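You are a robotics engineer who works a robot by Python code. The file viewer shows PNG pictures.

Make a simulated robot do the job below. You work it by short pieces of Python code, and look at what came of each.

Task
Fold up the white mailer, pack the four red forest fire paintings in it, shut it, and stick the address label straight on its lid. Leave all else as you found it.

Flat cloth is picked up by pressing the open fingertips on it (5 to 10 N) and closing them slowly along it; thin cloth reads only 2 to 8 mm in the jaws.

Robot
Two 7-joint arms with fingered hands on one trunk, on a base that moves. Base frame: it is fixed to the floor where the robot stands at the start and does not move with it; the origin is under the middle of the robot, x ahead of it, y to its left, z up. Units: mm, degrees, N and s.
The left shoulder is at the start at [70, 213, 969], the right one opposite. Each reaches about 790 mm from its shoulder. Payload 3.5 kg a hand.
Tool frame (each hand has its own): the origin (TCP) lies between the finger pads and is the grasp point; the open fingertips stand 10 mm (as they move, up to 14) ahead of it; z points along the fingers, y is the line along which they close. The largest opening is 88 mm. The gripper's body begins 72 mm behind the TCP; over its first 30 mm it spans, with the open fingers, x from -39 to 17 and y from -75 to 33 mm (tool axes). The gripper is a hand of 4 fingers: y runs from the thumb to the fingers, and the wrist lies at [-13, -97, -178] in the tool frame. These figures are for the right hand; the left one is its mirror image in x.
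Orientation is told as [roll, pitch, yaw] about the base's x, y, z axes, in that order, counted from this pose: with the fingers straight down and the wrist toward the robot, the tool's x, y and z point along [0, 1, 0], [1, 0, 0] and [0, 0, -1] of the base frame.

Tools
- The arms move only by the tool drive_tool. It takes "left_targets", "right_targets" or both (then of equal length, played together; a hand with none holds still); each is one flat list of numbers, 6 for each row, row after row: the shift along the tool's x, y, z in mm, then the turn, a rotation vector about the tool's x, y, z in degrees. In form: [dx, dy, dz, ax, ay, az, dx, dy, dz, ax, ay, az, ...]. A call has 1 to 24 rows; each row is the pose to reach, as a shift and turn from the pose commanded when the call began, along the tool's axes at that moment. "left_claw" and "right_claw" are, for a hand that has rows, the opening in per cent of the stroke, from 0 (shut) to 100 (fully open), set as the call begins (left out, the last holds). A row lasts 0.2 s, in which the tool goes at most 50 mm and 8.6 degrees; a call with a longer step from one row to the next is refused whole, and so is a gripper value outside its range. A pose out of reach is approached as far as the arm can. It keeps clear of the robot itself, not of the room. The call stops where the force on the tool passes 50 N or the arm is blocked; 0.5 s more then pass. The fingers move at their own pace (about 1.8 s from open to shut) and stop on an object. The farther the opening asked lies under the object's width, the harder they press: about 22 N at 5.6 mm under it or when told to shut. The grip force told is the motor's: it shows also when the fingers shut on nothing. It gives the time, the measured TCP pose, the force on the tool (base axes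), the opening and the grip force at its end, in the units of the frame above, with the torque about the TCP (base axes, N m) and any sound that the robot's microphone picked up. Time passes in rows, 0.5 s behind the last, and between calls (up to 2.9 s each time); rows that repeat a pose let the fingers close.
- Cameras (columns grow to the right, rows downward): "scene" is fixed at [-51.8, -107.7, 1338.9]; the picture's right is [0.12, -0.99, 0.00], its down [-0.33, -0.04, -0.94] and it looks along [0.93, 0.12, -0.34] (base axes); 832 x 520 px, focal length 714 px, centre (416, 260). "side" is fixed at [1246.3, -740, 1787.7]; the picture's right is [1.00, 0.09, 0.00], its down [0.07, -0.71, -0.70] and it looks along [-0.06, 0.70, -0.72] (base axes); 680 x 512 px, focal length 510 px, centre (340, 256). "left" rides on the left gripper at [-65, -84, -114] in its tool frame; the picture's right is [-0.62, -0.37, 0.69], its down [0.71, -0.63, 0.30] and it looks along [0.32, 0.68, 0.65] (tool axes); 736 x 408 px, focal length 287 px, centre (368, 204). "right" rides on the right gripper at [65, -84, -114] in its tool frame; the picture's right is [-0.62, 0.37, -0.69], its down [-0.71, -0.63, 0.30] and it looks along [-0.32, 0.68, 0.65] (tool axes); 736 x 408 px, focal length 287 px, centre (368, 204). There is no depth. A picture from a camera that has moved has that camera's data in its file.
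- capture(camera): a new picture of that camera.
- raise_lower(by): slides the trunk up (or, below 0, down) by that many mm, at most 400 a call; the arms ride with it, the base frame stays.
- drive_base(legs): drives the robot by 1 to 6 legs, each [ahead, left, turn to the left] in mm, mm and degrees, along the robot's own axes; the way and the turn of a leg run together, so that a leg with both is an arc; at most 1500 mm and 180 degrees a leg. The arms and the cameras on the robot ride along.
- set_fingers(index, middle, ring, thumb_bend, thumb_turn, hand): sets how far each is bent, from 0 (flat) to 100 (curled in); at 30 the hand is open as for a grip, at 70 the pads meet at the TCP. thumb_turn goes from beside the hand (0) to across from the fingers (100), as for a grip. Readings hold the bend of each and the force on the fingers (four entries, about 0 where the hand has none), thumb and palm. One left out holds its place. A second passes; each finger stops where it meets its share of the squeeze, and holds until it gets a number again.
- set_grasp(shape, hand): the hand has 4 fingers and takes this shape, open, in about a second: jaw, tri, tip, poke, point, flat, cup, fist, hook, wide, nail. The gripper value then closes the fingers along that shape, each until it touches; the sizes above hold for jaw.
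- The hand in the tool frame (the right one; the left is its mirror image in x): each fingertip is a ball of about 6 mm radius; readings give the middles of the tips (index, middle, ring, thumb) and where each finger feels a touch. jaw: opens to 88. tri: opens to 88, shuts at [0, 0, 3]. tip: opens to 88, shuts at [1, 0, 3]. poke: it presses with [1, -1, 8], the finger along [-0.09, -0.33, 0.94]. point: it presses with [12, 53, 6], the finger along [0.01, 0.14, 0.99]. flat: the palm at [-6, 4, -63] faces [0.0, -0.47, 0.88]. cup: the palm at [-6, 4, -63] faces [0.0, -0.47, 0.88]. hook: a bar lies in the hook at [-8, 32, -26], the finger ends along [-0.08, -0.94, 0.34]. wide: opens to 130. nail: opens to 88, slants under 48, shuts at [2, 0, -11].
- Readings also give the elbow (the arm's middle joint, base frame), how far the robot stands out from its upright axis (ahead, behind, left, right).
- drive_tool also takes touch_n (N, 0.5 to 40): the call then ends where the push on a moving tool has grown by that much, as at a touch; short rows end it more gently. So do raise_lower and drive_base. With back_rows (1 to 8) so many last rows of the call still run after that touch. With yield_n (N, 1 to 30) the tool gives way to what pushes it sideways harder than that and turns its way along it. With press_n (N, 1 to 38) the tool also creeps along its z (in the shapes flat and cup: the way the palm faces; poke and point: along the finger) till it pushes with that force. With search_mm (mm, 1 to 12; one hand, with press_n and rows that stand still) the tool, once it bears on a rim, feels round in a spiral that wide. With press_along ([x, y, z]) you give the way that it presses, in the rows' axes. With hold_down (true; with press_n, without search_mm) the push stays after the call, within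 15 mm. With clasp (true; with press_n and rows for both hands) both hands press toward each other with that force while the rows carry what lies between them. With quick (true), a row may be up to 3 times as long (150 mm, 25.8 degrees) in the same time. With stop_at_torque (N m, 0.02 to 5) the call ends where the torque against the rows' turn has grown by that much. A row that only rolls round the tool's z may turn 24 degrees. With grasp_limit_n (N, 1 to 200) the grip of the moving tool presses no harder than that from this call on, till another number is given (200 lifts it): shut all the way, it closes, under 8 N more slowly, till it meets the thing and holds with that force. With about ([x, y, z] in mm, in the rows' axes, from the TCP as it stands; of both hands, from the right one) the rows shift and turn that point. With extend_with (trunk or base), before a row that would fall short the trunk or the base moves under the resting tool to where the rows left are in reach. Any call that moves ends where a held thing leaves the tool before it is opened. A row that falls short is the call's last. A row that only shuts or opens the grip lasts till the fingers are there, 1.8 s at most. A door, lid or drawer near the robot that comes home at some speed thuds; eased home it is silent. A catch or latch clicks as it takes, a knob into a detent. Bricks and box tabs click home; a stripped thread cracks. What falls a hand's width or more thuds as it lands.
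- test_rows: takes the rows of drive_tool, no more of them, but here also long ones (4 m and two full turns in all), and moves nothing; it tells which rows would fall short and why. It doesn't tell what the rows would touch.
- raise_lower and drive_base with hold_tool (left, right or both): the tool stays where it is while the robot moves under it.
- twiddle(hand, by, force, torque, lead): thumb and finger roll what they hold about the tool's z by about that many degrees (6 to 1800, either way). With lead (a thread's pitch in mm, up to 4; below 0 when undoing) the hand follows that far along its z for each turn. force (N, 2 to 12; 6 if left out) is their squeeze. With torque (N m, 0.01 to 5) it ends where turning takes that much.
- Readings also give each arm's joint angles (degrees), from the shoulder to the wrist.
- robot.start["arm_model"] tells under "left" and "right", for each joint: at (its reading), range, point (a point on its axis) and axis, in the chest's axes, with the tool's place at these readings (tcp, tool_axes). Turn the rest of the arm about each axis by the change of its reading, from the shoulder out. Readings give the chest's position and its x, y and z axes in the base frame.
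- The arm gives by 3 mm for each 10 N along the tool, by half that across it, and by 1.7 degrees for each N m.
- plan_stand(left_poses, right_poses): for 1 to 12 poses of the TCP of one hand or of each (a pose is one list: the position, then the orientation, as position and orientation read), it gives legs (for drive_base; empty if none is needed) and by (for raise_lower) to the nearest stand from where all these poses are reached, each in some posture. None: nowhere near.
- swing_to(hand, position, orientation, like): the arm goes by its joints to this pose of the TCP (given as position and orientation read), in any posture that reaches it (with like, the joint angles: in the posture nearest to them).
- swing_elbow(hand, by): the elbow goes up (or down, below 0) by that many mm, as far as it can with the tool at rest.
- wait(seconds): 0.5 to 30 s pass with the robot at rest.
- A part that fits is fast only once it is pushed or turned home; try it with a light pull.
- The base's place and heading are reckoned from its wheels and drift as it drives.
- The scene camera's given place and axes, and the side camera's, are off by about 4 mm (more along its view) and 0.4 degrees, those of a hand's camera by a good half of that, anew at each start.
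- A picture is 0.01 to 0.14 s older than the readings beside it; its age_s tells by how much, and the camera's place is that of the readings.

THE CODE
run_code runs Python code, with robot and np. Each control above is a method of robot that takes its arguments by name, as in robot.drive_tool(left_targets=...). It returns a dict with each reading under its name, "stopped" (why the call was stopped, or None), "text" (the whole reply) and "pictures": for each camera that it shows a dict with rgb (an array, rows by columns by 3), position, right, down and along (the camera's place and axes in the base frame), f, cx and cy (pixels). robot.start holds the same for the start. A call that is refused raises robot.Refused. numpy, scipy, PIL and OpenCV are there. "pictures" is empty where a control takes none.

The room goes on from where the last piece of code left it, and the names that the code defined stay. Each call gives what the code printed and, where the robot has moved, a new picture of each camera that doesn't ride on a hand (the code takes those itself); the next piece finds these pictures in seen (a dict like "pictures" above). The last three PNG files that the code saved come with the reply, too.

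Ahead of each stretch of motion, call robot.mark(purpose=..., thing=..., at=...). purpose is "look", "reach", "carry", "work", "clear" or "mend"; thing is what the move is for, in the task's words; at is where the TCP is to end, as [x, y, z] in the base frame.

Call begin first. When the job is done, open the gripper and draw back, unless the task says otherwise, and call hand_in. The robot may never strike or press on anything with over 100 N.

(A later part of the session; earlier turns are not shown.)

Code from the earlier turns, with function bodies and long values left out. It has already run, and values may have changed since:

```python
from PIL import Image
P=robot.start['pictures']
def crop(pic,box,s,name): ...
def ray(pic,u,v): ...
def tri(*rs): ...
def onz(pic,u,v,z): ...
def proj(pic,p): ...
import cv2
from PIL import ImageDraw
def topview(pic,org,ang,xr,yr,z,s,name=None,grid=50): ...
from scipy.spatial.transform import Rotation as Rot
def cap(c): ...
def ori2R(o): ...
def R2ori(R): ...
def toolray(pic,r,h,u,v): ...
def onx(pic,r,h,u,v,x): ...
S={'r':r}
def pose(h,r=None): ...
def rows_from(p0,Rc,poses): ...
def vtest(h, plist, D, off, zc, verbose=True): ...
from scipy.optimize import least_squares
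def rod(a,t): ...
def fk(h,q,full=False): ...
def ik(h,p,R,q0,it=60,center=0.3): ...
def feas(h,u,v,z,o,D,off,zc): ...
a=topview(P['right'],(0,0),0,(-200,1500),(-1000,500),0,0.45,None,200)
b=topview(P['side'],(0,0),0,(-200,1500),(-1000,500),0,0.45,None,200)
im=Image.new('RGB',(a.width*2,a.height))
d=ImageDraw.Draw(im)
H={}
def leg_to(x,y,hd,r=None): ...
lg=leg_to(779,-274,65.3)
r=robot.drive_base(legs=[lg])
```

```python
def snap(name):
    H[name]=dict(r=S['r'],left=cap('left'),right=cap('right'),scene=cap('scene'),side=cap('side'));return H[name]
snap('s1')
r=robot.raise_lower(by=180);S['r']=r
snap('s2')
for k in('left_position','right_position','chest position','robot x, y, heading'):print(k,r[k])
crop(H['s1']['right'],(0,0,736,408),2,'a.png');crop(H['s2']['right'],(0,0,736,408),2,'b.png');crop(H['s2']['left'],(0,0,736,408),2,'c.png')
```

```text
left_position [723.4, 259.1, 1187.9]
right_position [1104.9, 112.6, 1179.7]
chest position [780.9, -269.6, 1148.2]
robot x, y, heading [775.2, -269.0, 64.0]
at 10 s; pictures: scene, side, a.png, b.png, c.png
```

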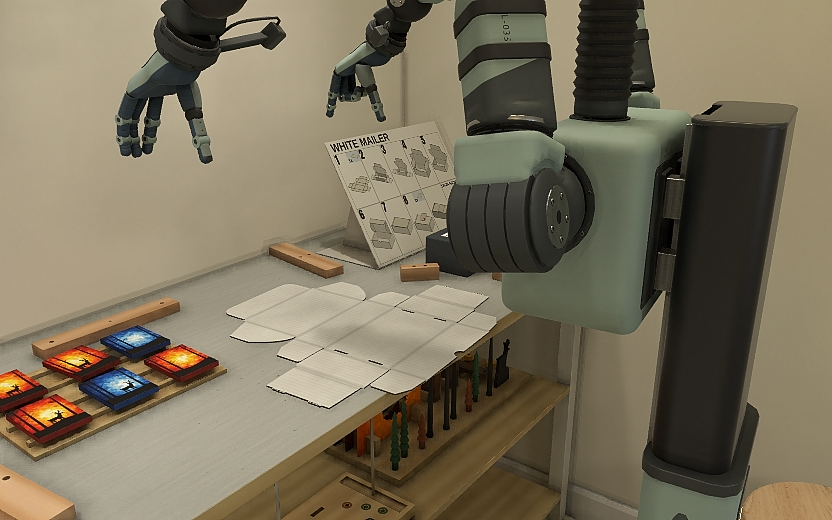

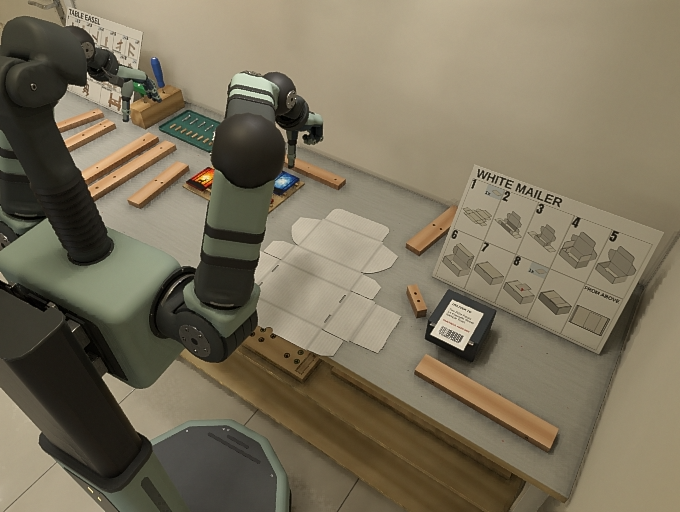

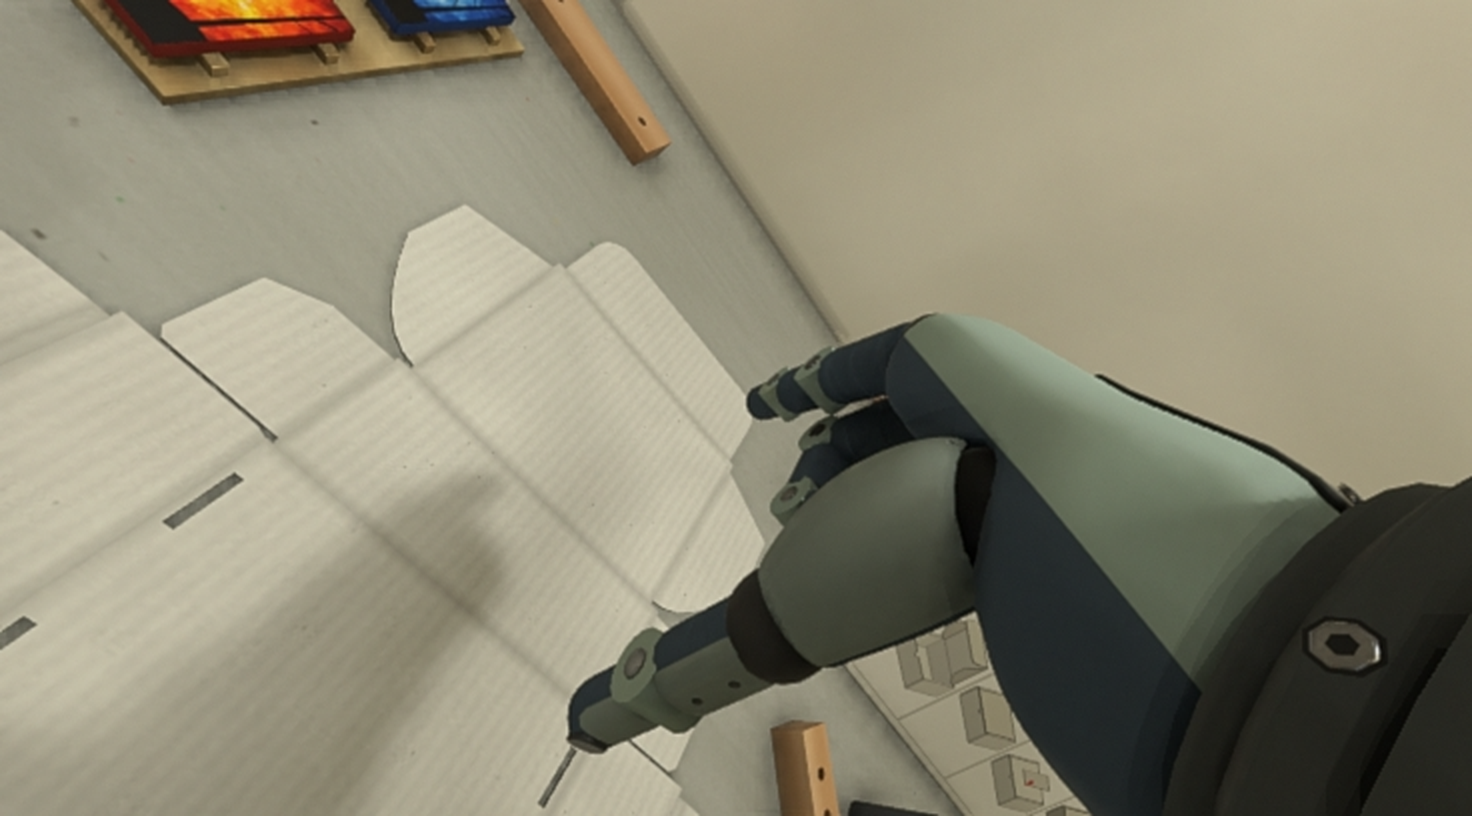

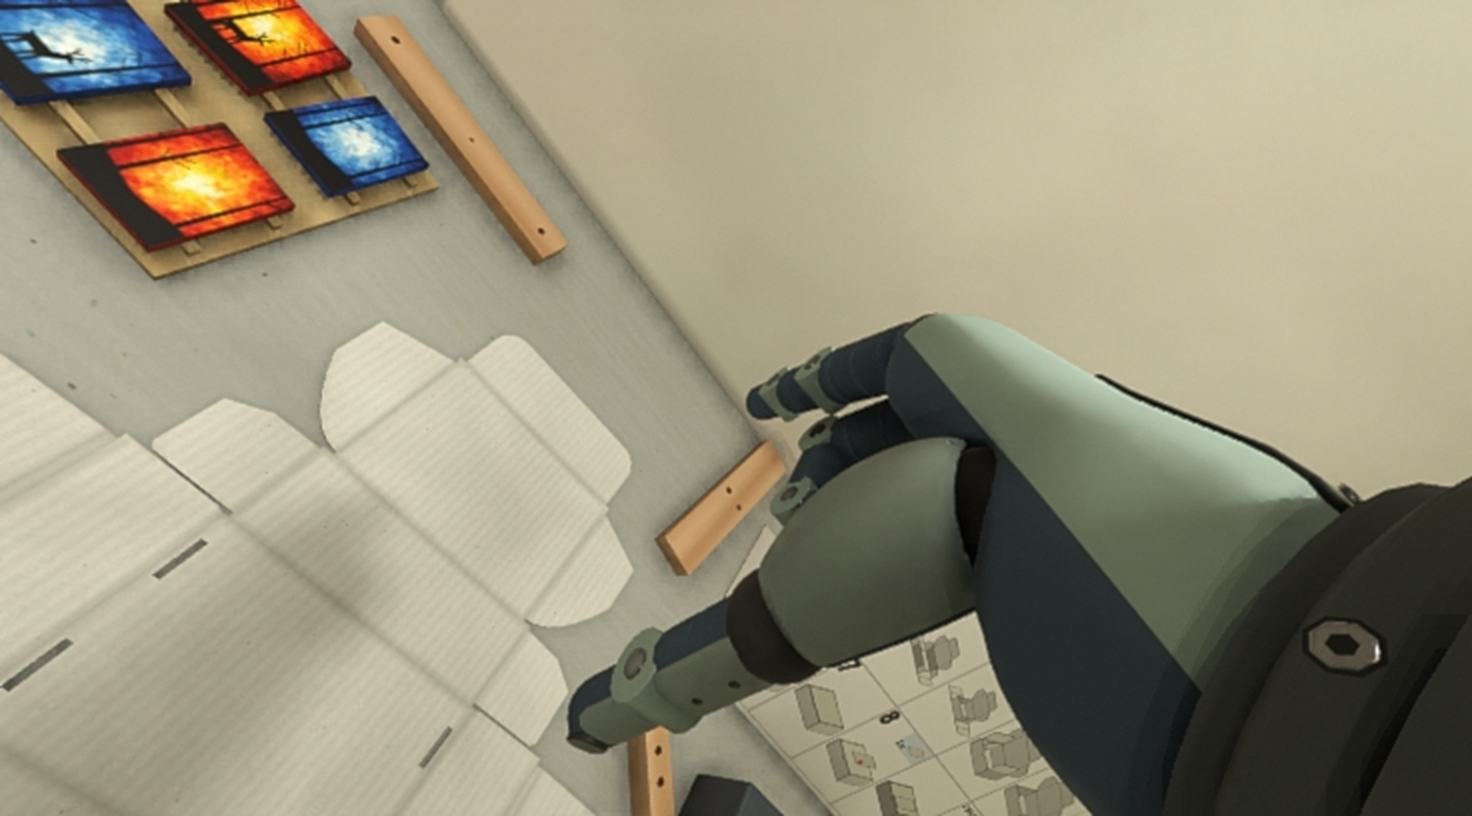

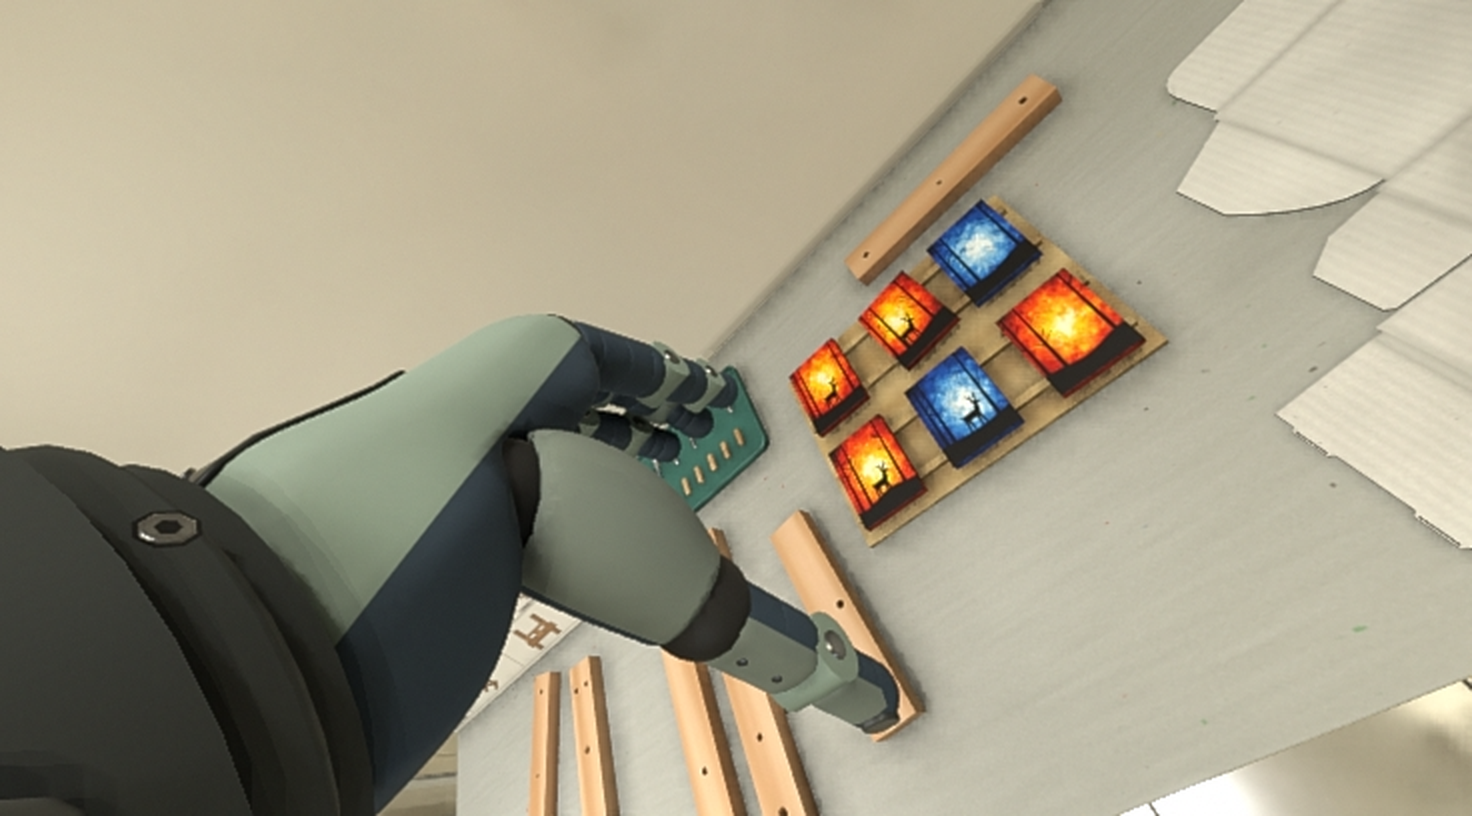

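```python
crop(H['s2']['right'],(265,165,445,395),5,'a.png');crop(H['s2']['left'],(300,160,480,390),5,'b.png')
for h in('left','right'):
  for n in('s1','s2','mid'):
    pic=H[n][h];rr=H[n]['r'];p,R=pose(h,rr)
    print(h,n,R.T@(pic['position']-p),np.round(R.T@pic['along'],3).tolist(),np.round(R.T@pic['right'],3).tolist())
  pic=H['s2'][h];rr=H['s2']['r'];p,R=pose(h,rr)
  print([proj(pic,p+R@np.array(t)) for t in rr[h+'_fingertips']])
a=H['s2']['scene']
crop(a,(90,0,410,180),4.5,'c.png')
```

```text
left s1 [ -65.7  -83.7 -112. ] [0.326, 0.681, 0.655] [-0.62, -0.369, 0.693]
left s2 [ -63.9  -83.1 -114.6] [0.323, 0.684, 0.654] [-0.619, -0.37, 0.693]
left mid [ -65.2  -83.8 -112.9] [0.325, 0.682, 0.655] [-0.62, -0.369, 0.693]
[array([360.5, 196.7]), array([349. , 211.2]), array([333.1, 223.5]), array([435.2, 350.7])]
right s1 [  65.2  -84.9 -114.6] [-0.324, 0.683, 0.655] [-0.62, 0.37, -0.692]
right s2 [  65.9  -85.4 -115. ] [-0.324, 0.684, 0.654] [-0.62, 0.368, -0.693]
right mid [  64.9  -85.  -113.6] [-0.325, 0.683, 0.654] [-0.619, 0.368, -0.693]
[array([382.7, 201.4]), array([419. , 255.9]), array([448.3, 278.6]), array([303.2, 346.9])]
at 10 s; pictures: a.png, b.png, c.png
```

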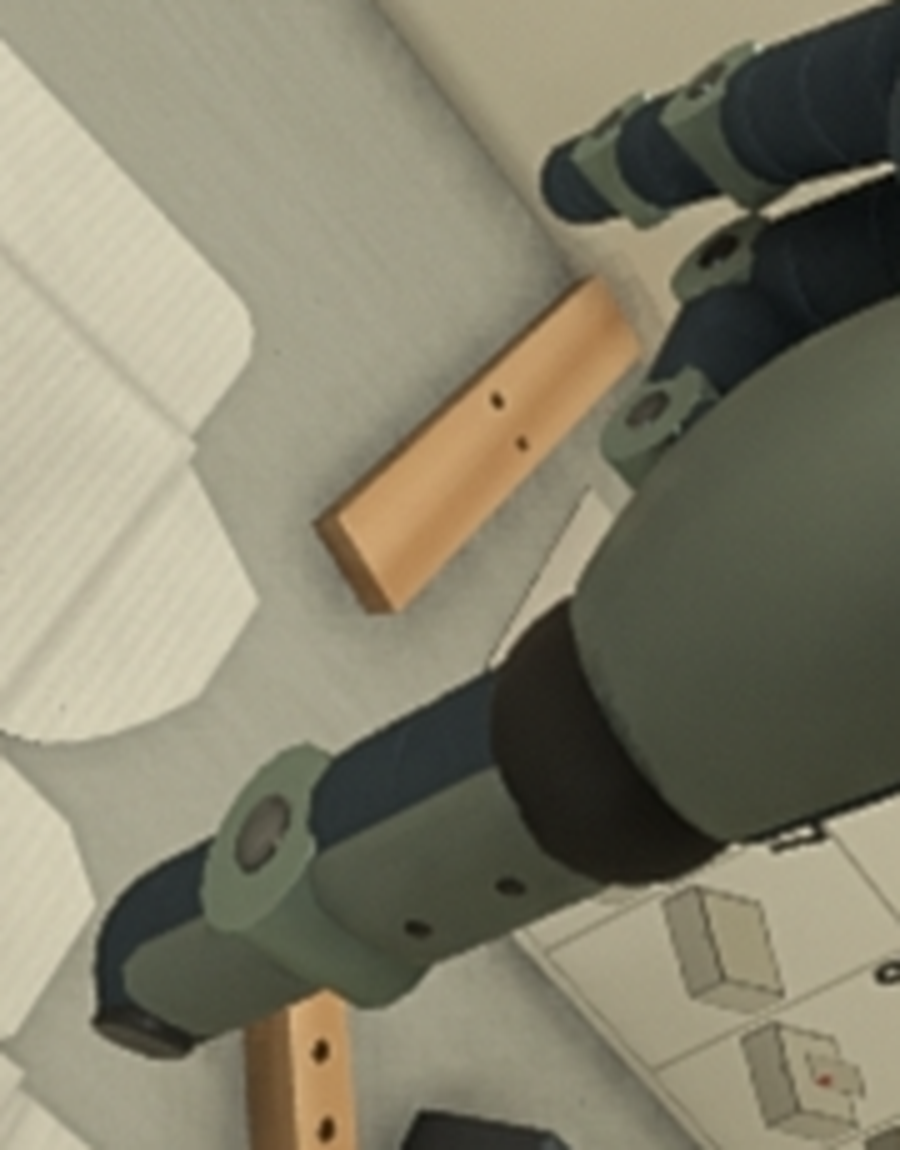

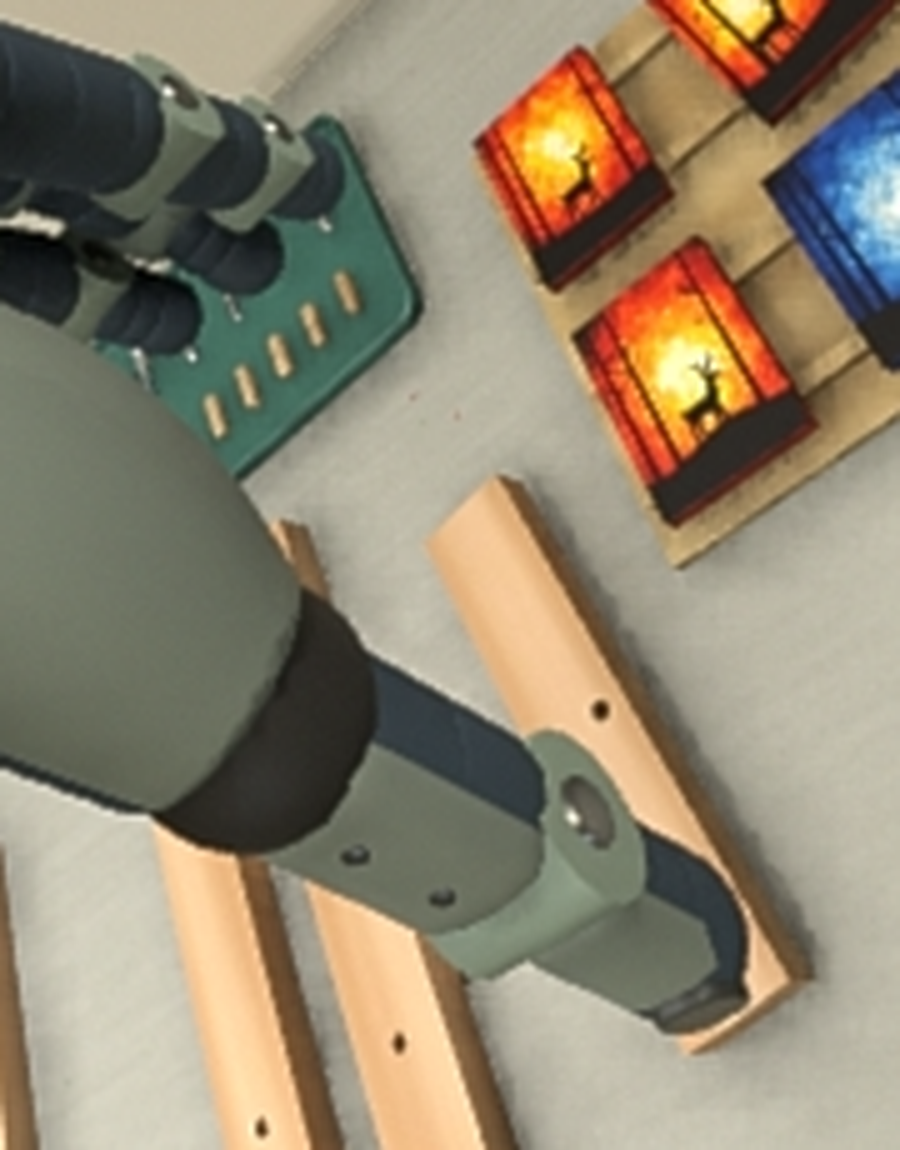

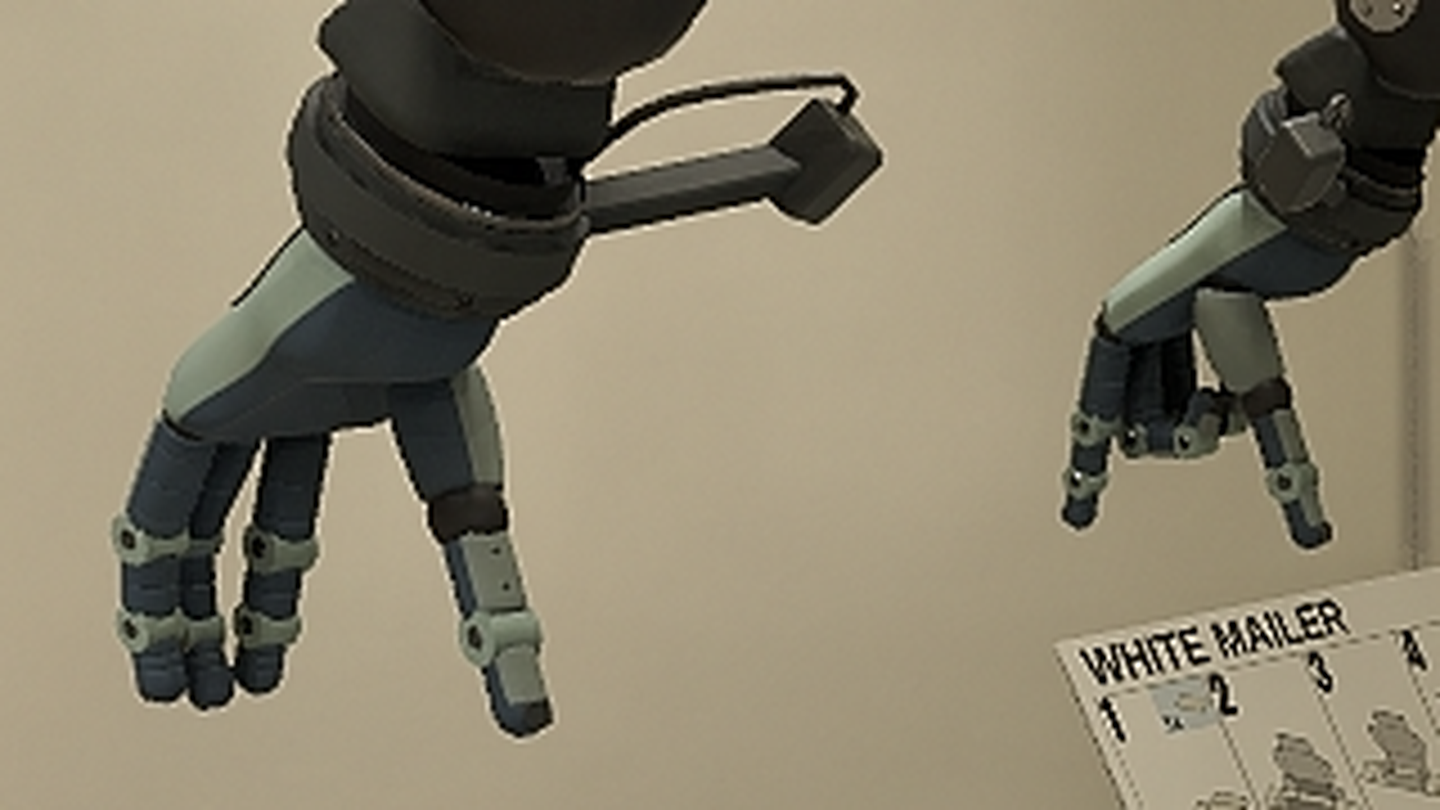

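```python
NOM={'right':(np.array([65,-84,-114.]),np.array([[-.620,.369,-.692],[-.714,-.631,.304],[-.324,.683,.654]])),
     'left':(np.array([-65,-84,-114.]),np.array([[-.620,-.369,.692],[.714,-.631,.304],[.324,.683,.654]]))}
for h in NOM:
    U,_,V=np.linalg.svd(NOM[h][1]);NOM[h]=(NOM[h][0],U@V)
def campic(name,snapd,cal):
    pic=dict(snapd[name]);d=cal[name]
    if name in NOM:
        p,R=pose(name,snapd['r'])
        M=np.array([pic['right'],pic['down'],pic['along']])
        pos=0.5*(p+R@NOM[name][0]+pic['position'])+R@d[:3]
        M=M@(R@Rot.from_rotvec(np.radians(d[3:6])).as_matrix()@R.T).T
    else:
        M=np.array([pic['right'],pic['down'],pic['along']])@Rot.from_rotvec(np.radians(d[3:6])).as_matrix().T
        pos=pic['position']+d[:3]
    pic['position']=pos;pic['right'],pic['down'],pic['along']=M
    return pic
MP=dict(A=(254,61),B=(179,68),E1=(170,70),E2=(170,117),E3=(145,134),Wf=(160,242),Wn=(160,198),Lf=(98,268),Lh=(98,138),S1=(103,22),S2=(103,50),K=(108,68))
obs=[] # snap,cam,name,su,sv,px,py
def add(sn,c,lst,sc=2,o=(0,0)):
    for nm,su,sv,x,y in lst: obs.append((sn,c,nm,su,sv,o[0]+x/sc,o[1]+y/sc))
add('s1','right',[('B',-1,1,121,312),('E1',-1,1,161,326),('E2',-1,1,265,278),('E3',-1,1,334,306),('Wf',-1,1,465,205),('Wn',-1,1,408,233),('S2',-1,1,238,478),('S1',-1,1,168,524),('S1',1,1,543,804),('Lf',-1,1,559,264),('Lf',1,1,731,467),('K',-1,1,274,438),('Lh',-1,1,411,365),('Lh',1,1,653,602),('S1',-1,-1,31,621)])
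add('s2','right',[('B',-1,1,126,434),('E1',-1,1,152,441),('E2',-1,1,224,398),('E3',-1,1,274,412),('Wf',-1,1,383,321),('Wn',-1,1,333,349),('S2',-1,1,204,543),('S1',-1,1,156,576),('S1',-1,-1,69,643),('S2',-1,-1,5,686),('S2',1,1,450,730),('S1',1,1,422,767),('Lf',-1,1,463,359),('Lf',1,1,607,510),('Wf',1,1,634,571),('Wn',1,1,612,609),('B',1,1,539,761),('E1',1,1,537,745),('K',-1,1,230,512),('K',1,1,475,706)])
add('s2','left',[('A',-1,1,1276,414),('B',-1,1,1378,328),('E1',-1,1,1385,310),('E2',-1,1,1312,274),('E3',-1,1,1327,236),('Wf',-1,1,1177,191),('Wn',-1,1,1224,215),('Lf',-1,1,1214,118),('Lh',-1,1,1384,180)])
add('mid','right',[('A',-1,1,331,191),('A',-1,-1,261,401),('B',-1,1,477,243),('B',-1,-1,432,453),('Wf',-1,1,540,76),('E2',-1,1,503,190),('E2',-1,-1,436,551),('E3',-1,-1,483,583),('K',-1,-1,558,479),('K',-1,1,582,288),('S2',-1,1,584,314),('S1',-1,1,582,350),('S1',-1,-1,574,408),('S2',-1,-1,570,449)])
add('s2','side',[('K',-1,1,556,650),('K',-1,-1,398,820),('K',1,1,905,805),('K',1,-1,762,996),('A',-1,1,332,563),('A',-1,-1,190,703),('A',1,1,1156,933),('A',1,-1,1040,1114),('Wf',-1,1,655,436),('Wf',1,1,1140,634),('E2',1,1,1056,787),('E2',-1,-1,240,840),('E2',1,-1,820,1130),('Lh',-1,1,642,577),('Lh',1,1,955,711)],5,(170,130))
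add('s2','scene',[('K',-1,1,570,442),('K',-1,-1,902,546),('K',1,1,922,235),('A',-1,1,283,630),('A',-1,-1,597,742),('A',1,1,1135,125),('A',1,-1,1394,185),('Wf',-1,1,100,381),('Wf',1,1,657,111),('Lh',-1,1,428,384),('Lh',1,1,765,203),('E2',-1,1,335,478),('E2',-1,-1,925,670)],5,(210,260))
tipobs=[('s2','right','right',0,381.6,201.6),('s2','right','right',3,297,357),('s2','left','left',0,360.6,196),('s2','left','left',1,348.6,211),('s2','left','left',2,332,223),('s2','left','left',3,436.4,347),
 ('s2','scene','left',3,90+522/4.5,712/4.5),('s2','scene','left',1,90+211/4.5,686/4.5),('s2','scene','right',0,90+1079/4.5,511/4.5),('s2','scene','right',3,90+1312/4.5,528/4.5),('s1','scene','left',3,221,308.5),('s1','side','right',3,296.7,229.5),('mid','side','right',3,176,251)]
names=list(MP);cams=['right','left','side','scene']
def unpack(x):
    cal={c:x[6*i:6*i+6] for i,c in enumerate(cams)};b=x[24:28];mp={n:x[28+2*i:30+2*i] for i,n in enumerate(names)};return cal,b,mp,x[-3:]
def res(x):
    cal,b,mp,dm=unpack(x);out=[];pc={}
    def g(sn,c):
        if (sn,c) not in pc: pc[sn,c]=campic(c,H[sn],cal)
        return pc[sn,c]
    for sn,c,nm,su,sv,px,py in obs:
        a=np.radians(b[2]+(dm[2] if sn=='mid' else 0));u,v=mp[nm]*[su,sv]
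        W=np.array([b[0]+u*np.cos(a)-v*np.sin(a),b[1]+u*np.sin(a)+v*np.cos(a),b[3]])
        if sn=='mid': W[:2]+=dm[:2]
        out+=list((proj(g(sn,c),W)-[px,py])/0.6)
    for sn,c,h,i,px,py in tipobs:
        p,R=pose(h,H[sn]['r']);out+=list((proj(g(sn,c),p+R@np.array(H[sn]['r'][h+'_fingertips'][i]))-[px,py])/(2.5 if c in NOM else 1.2))
    for c in cams: out+=list(cal[c]/([2,2,2,.25,.25,.25] if c in NOM else [12,12,5,.4,.4,.8]))
    out+=list(dm/[8,8,.7])
    return np.array(out)
x0=np.r_[np.zeros(24),1070,82,-25.2,796,np.array([MP[n] for n in names]).ravel(),0,0,0]
sol=least_squares(res,x0,loss='soft_l1');CAL,BP,MPf,dm=unpack(sol.x)
np.set_printoptions(precision=2)
print(CAL,BP,MPf,dm,sep='\n');e=res(sol.x);print('rms',np.sqrt(np.mean(e[:2*len(obs)]**2))*.6,e[2*len(obs):2*len(obs)+2*len(tipobs)])
print(np.sqrt(np.diag(np.linalg.inv(sol.jac.T@sol.jac)))[24:28])
np.set_printoptions(precision=1)
```

```text
{'right': array([-1.7 ,  3.44,  2.19,  0.01,  0.13, -0.13]), 'left': array([ 0.48, -0.68, -1.38,  0.05, -0.14, -0.08]), 'side': array([-29.51, -36.4 ,   0.07,  -0.07,   0.07,  -2.85]), 'scene': array([-5.34, 33.02,  0.63,  0.03, -0.47, -2.82])}
[1080.96   52.05  -28.13  800.33]
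{'A': array([252.46,  60.82]), 'B': array([179.01,  67.6 ]), 'E1': array([168.24,  73.39]), 'E2': array([168.38, 118.15]), 'E3': array([143.3 , 131.94]), 'Wf': array([157.58, 238.22]), 'Wn': array([158.63, 194.06]), 'Lf': array([ 97.6 , 265.01]), 'Lh': array([ 99.05, 138.28]), 'S1': array([102.48,  21.67]), 'S2': array([102.46,  48.46]), 'K': array([107.36,  68.88])}
[-4.95  6.92  1.78]
rms 0.37288987388844597 [ 0.26  0.28  0.55 -0.9  -0.03  0.02  0.21 -0.24  0.49 -0.16 -0.86  0.39 -0.26 -0.29  1.03  0.29  0.95  0.39 -0.5   0.67 -0.29 -0.7  -0.29  0.87
 -1.42  1.97]
[1.23 0.95 0.17 1.68]
at 10 s; pictures: none, as the robot has not moved
```

```python
def cp(sn,c): return campic(c,H[sn],CAL)
topview(cp('s2','right'),BP[:2],BP[2],(-200,200),(-60,340),BP[3],3,'a.png',20)
topview(cp('s2','side'),BP[:2],BP[2],(-300,500),(-200,350),BP[3],1.9,'b.png',50)
pm=cp('mid','right')
topview(pm,BP[:2]+dm[:2],BP[2]+dm[2],(-290,60),(-170,160),BP[3],3.6,'c.png',20)
```

```text
at 10 s; pictures: a.png, b.png, c.png
```

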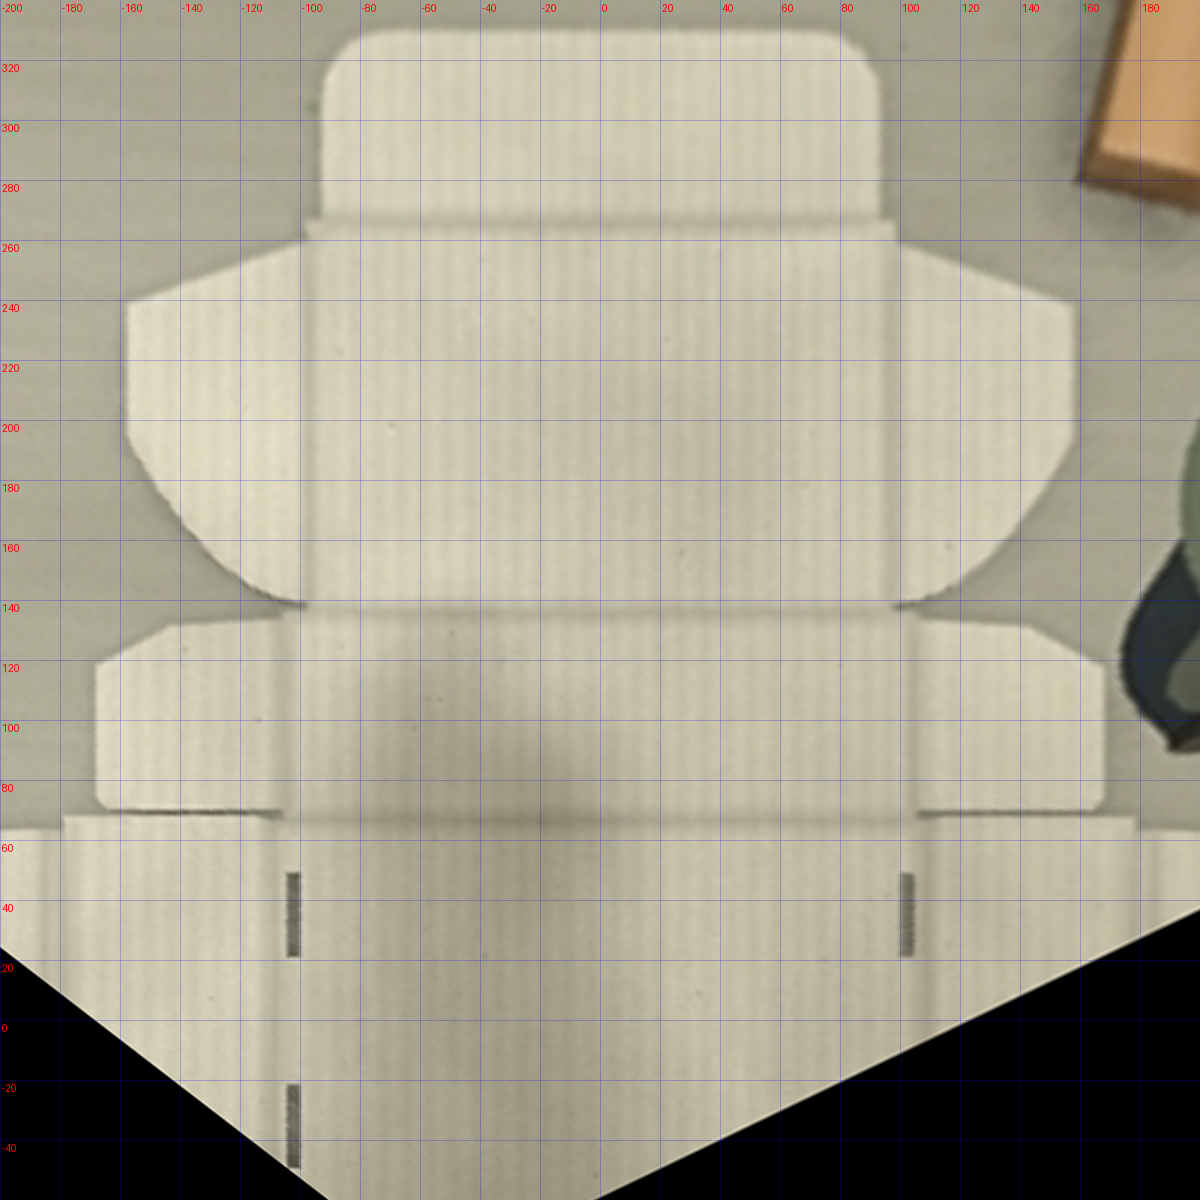

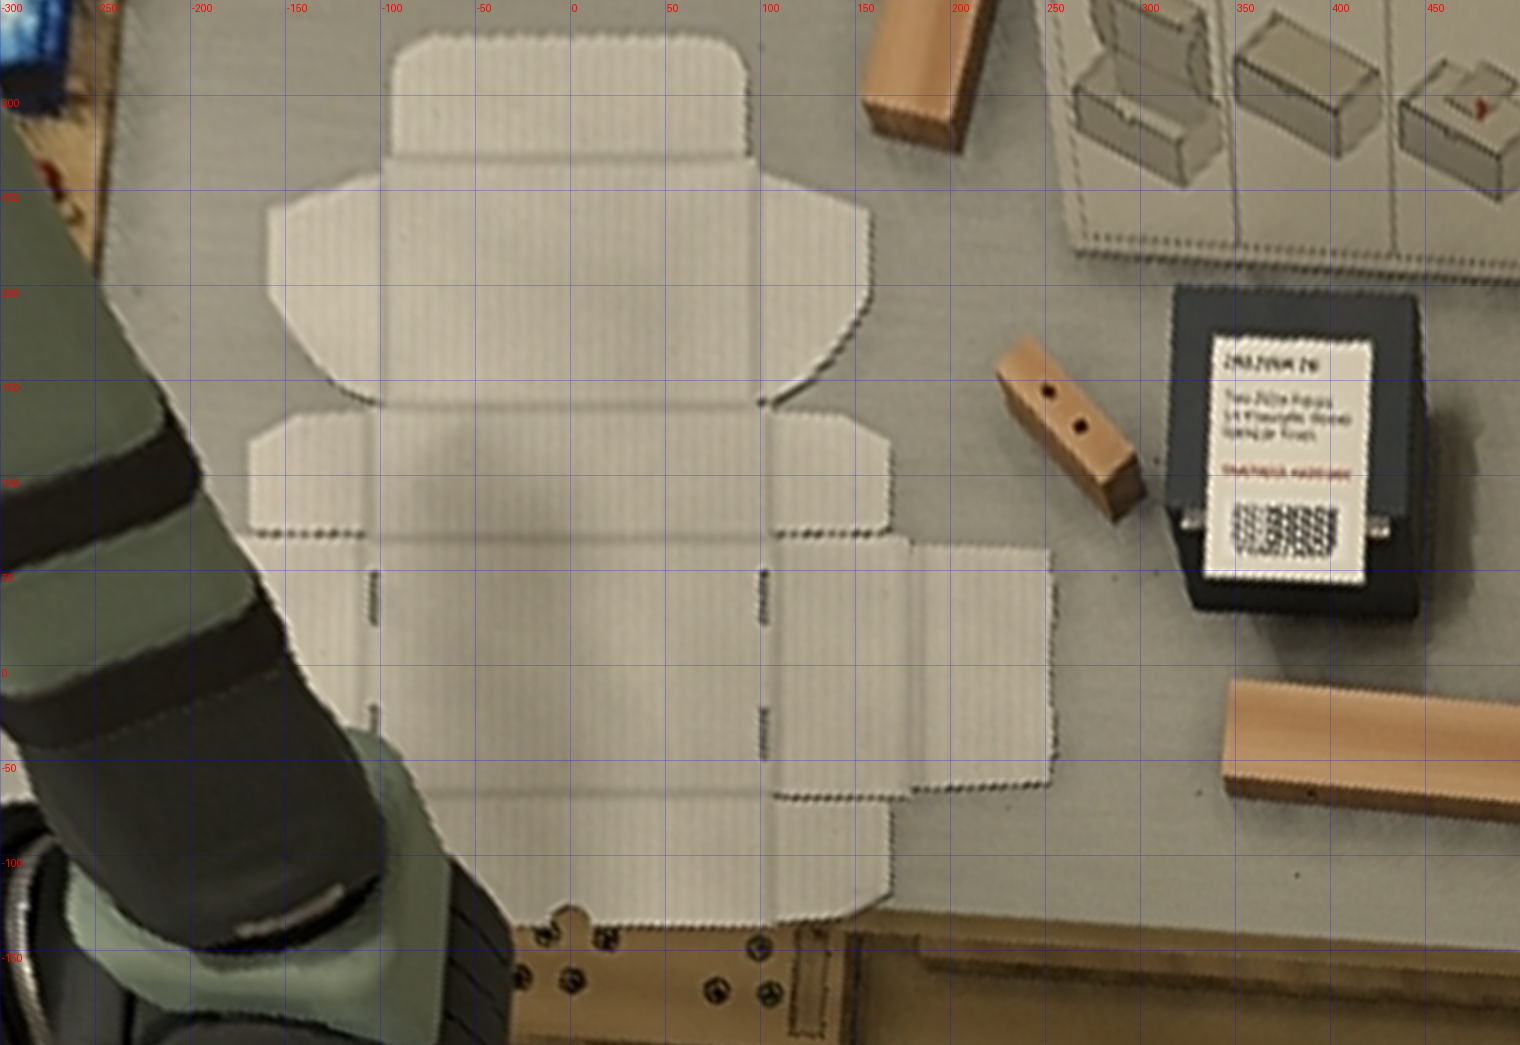

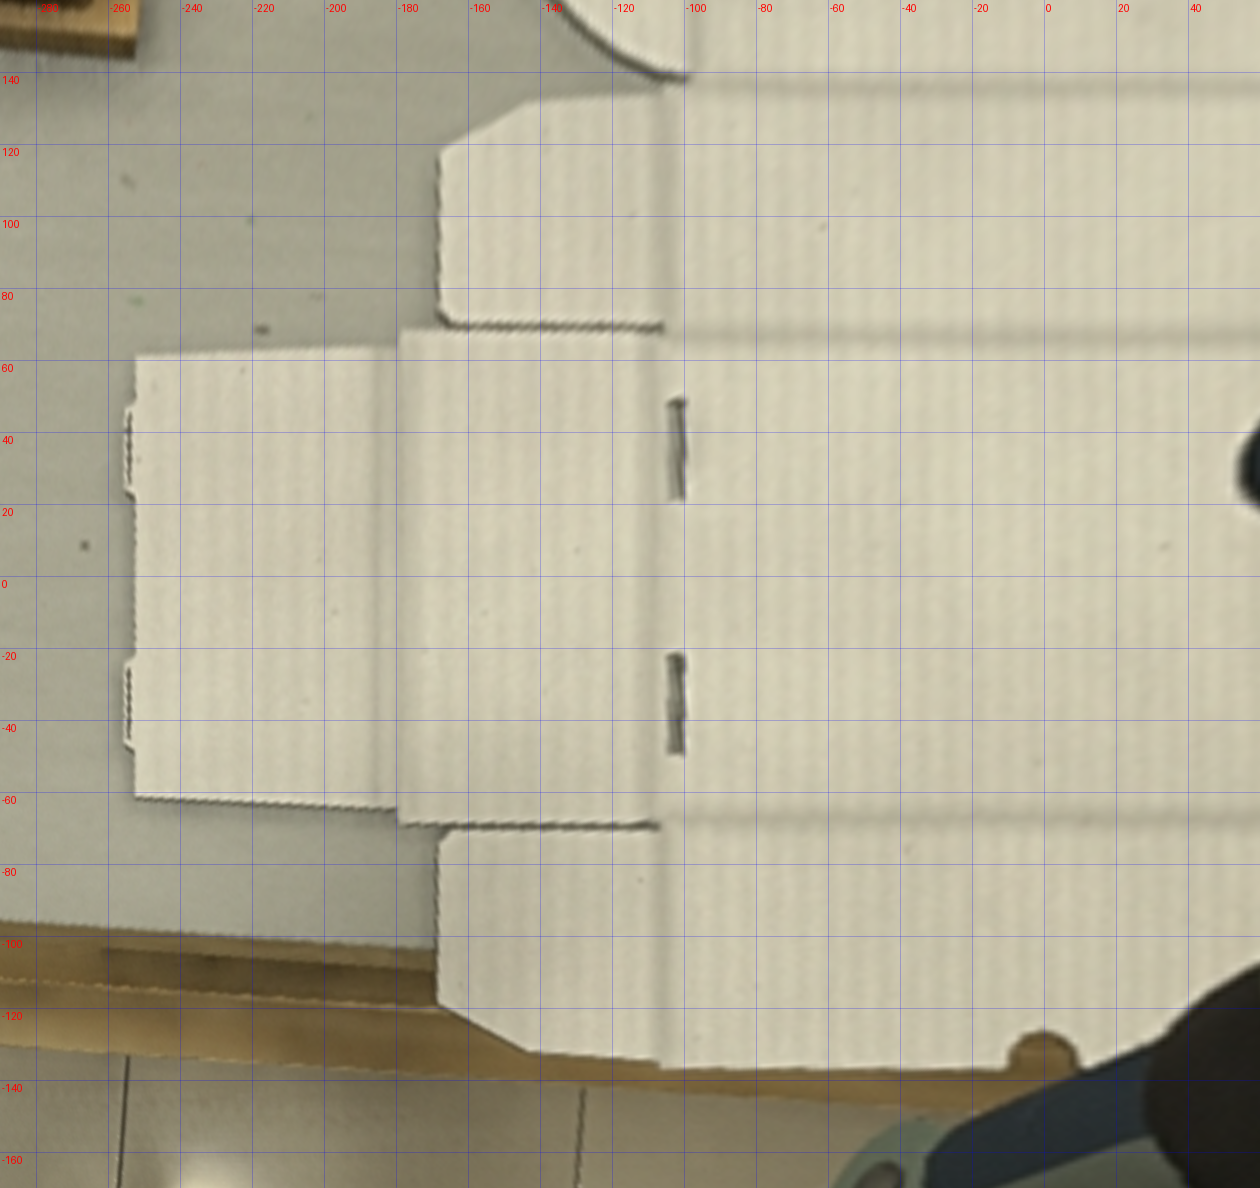

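```python
BOX=dict(o=np.array([BP[0],BP[1],0.]),a=BP[2]);ZT=799.0
def Rz(a): return Rot.from_euler('z',a,degrees=True).as_matrix()
def W(p,box=None):
    b=box or BOX;return b['o']+np.asarray(p,float)@Rz(b['a']).T+[0,0,ZT]
def Bx(p,box=None):
    b=box or BOX;return (np.asarray(p,float)-b['o']-[0,0,ZT])@Rz(b['a'])
def RW(o,box=None):
    b=box or BOX;return Rz(b['a']+90)@ori2R(o)
def OB(R,box=None):
    b=box or BOX;return R2ori(Rz(b['a']+90).T@R)
# panels: name:(parent,hinge point,axis,polygon)
PN={'base':(None,None,None,[(-109,-67),(109,-67),(109,67),(-109,67)]),
'F':('base',(0,-67),(-1,0),[(-105,-67),(105,-67),(105,-137),(-105,-137)]),
'B':('base',(0,67),(1,0),[(-105,67),(105,67),(105,136),(-105,136)]),
'lid':('B',(0,136),(1,0),[(-97,136),(97,136),(97,266),(-97,266)]),
'tuck':('lid',(0,266),(1,0),[(-93,266),(93,266),(93,312),(88,324),(76,330),(-76,330),(-88,324),(-93,312)])}
for s,n in((1,'r'),(-1,'l')):
    m=lambda L:[(s*a,b) for a,b in L]
    PN['eF'+n]=('F',(s*105,0),(0,-s),m([(105,-70),(165,-70),(168,-74),(168,-118),(143,-132),(105,-135)]))
    PN['eB'+n]=('B',(s*105,0),(0,-s),m([(105,70),(165,70),(168,74),(168,118),(143,132),(105,135)]))
    PN['w'+n]=('lid',(s*97,0),(0,-s),m([(97,139),(110,141),(125,150),(140,165),(158,194),(158,238),(97,260)]))
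    PN['o'+n]=('base',(s*109,0),(0,-s),m([(109,-68),(179,-68),(179,68),(109,68)]))
    PN['t'+n]=('o'+n,(s*179,0),(0,-s),m([(179,-64),(185,-64),(185,64),(179,64)]))
    PN['i'+n]=('t'+n,(s*185,0),(0,-s),m([(185,-64),(252.5,-61),(252.5,61),(185,64)]))
def ptf(n,A):
    par,hp,ax,_=PN[n]
    if par is None: return np.eye(3),np.zeros(3)
    R,t=ptf(par,A);p=np.array([*hp,0.]);Ri=rod(np.array([*ax,0.]),np.radians(A.get(n,0)))
    return R@Ri,t+R@(p-Ri@p)
def ppt(n,A,u,v,w=0):
    R,t=ptf(n,A);return R@np.array([u,v,w],float)+t+[0,0,1]
def ppoly(n,A): return np.array([ppt(n,A,*q) for q in PN[n][3]])
def pdist(n,A,pts):
    R,t=ptf(n,A);q=(pts-t-[0,0,1])@R;poly=np.array(PN[n][3],np.float32)
    d2=np.array([max(0,-cv2.pointPolygonTest(poly,(float(a),float(b)),True)) for a,b in q[:,:2]])
    return np.hypot(d2,q[:,2])
def handsph(h,tips):
    m=1 if h=='right' else -1;L=[]
    def seg(nm,a,b,r0,r1,n=4):
        for s in np.linspace(0,1,n):L.append((nm,np.array(a)*(1-s)+np.array(b)*s,r0*(1-s)+r1*s))
    for i,(nm,x) in enumerate((('idx',3),('mid',-11),('ring',-26))):
        t=np.array(tips[i])*[m,1,1];a=np.array([x,27 if i<2 else 24,-60.]);d=np.linalg.norm(t-a);e=(t-a)/d
        nrm=np.array([0,e[2],-e[1]]);hh=np.sqrt(max(0,31**2-(d*.47)**2));k=a+e*d*.47+nrm*hh
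        seg(nm,a,k,8.5,8);seg(nm,k,k*.3+t*.7+nrm*hh*.25,7.5,7);L.append((nm+'T',t,6))
    t=np.array(tips[3])*[m,1,1];a=np.array([2,-25,-72.]);d=np.linalg.norm(t-a);e=(t-a)/d;nrm=np.array([0,-e[2],e[1]]);hh=np.sqrt(max(0,39.5**2-(d*.5)**2))*.7;k=a+e*d*.45+nrm*hh
    seg('th',a,k,14,9);seg('th',k,k*.3+t*.7+nrm*hh*.2,8,7.5);L.append(('thT',t,6))
    for x in(-24,-2): seg('palm',[x,-25,-100],[x,20,-68],16,13);seg('palm',[x,-45,-92],[x,-15,-82],15,14,3)
    seg('ring0',[-13,-50,-115],[-13,-97,-177],40,38);seg('cam',[20,-62,-120],[69,-93,-123],9,9);L.append(('cam',np.array([69,-93,-123.]),21))
    return [l[0] for l in L],np.array([l[1]*[m,1,1] for l in L]),np.array([l[2] for l in L])
def draw_model(pic,A=None,hands=None,box=None,s=2,cropbox=None,name=None):
    im=Image.fromarray(pic['rgb']);cb=cropbox or (0,0,im.width,im.height);im=im.crop(cb);im=im.resize((int(im.width*s),int(im.height*s)),Image.LANCZOS);d=ImageDraw.Draw(im,'RGBA')
    def pr(Pw): return [tuple(x) for x in (proj(pic,Pw)-cb[:2])*s]
    if A is not None:
        for n in PN:
            Q=W(ppoly(n,A),box)
            for a,b in zip(Q,np.roll(Q,-1,0)):
                za,zb=(a-pic['position'])@pic['along'],(b-pic['position'])@pic['along']
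                if za<5 and zb<5: continue
                if za<5:a=a+(b-a)*(5-za)/(zb-za)
                if zb<5:b=b+(a-b)*(5-zb)/(za-zb)
                d.line(pr(np.array([a,b])),fill=(255,0,0,170))
    for h,rr in (hands or []):
        p,R=pose(h,rr);nm,c,rad=handsph(h,rr[h+'_fingertips']);c=p+c@R.T
        for q,rd,uv in zip(c,rad,pr(c)):
            z=(q-pic['position'])@pic['along'];k=rd*pic['f']/z*s
            if z>20:d.ellipse([uv[0]-k,uv[1]-k,uv[0]+k,uv[1]+k],outline=(255,255,0,140))
    if name: im.save(name)
    return im
rr=H['s2']['r']
draw_model(cp('s2','scene'),{},[('left',rr),('right',rr)],s=3,cropbox=(90,0,520,420),name='a.png')
for h in('left','right'):
    p,R=pose(h);print(h,Bx(p),OB(R))
print(Bx(S['r']['chest position']))
```

```text
left [-412.9   14.   388.9] [0.  0.1 2. ]
right [ -7.4  64.7 380.7] [0.  0.2 2. ]
[-113.  -425.1  349.2]
at 10 s; pictures: a.png
```

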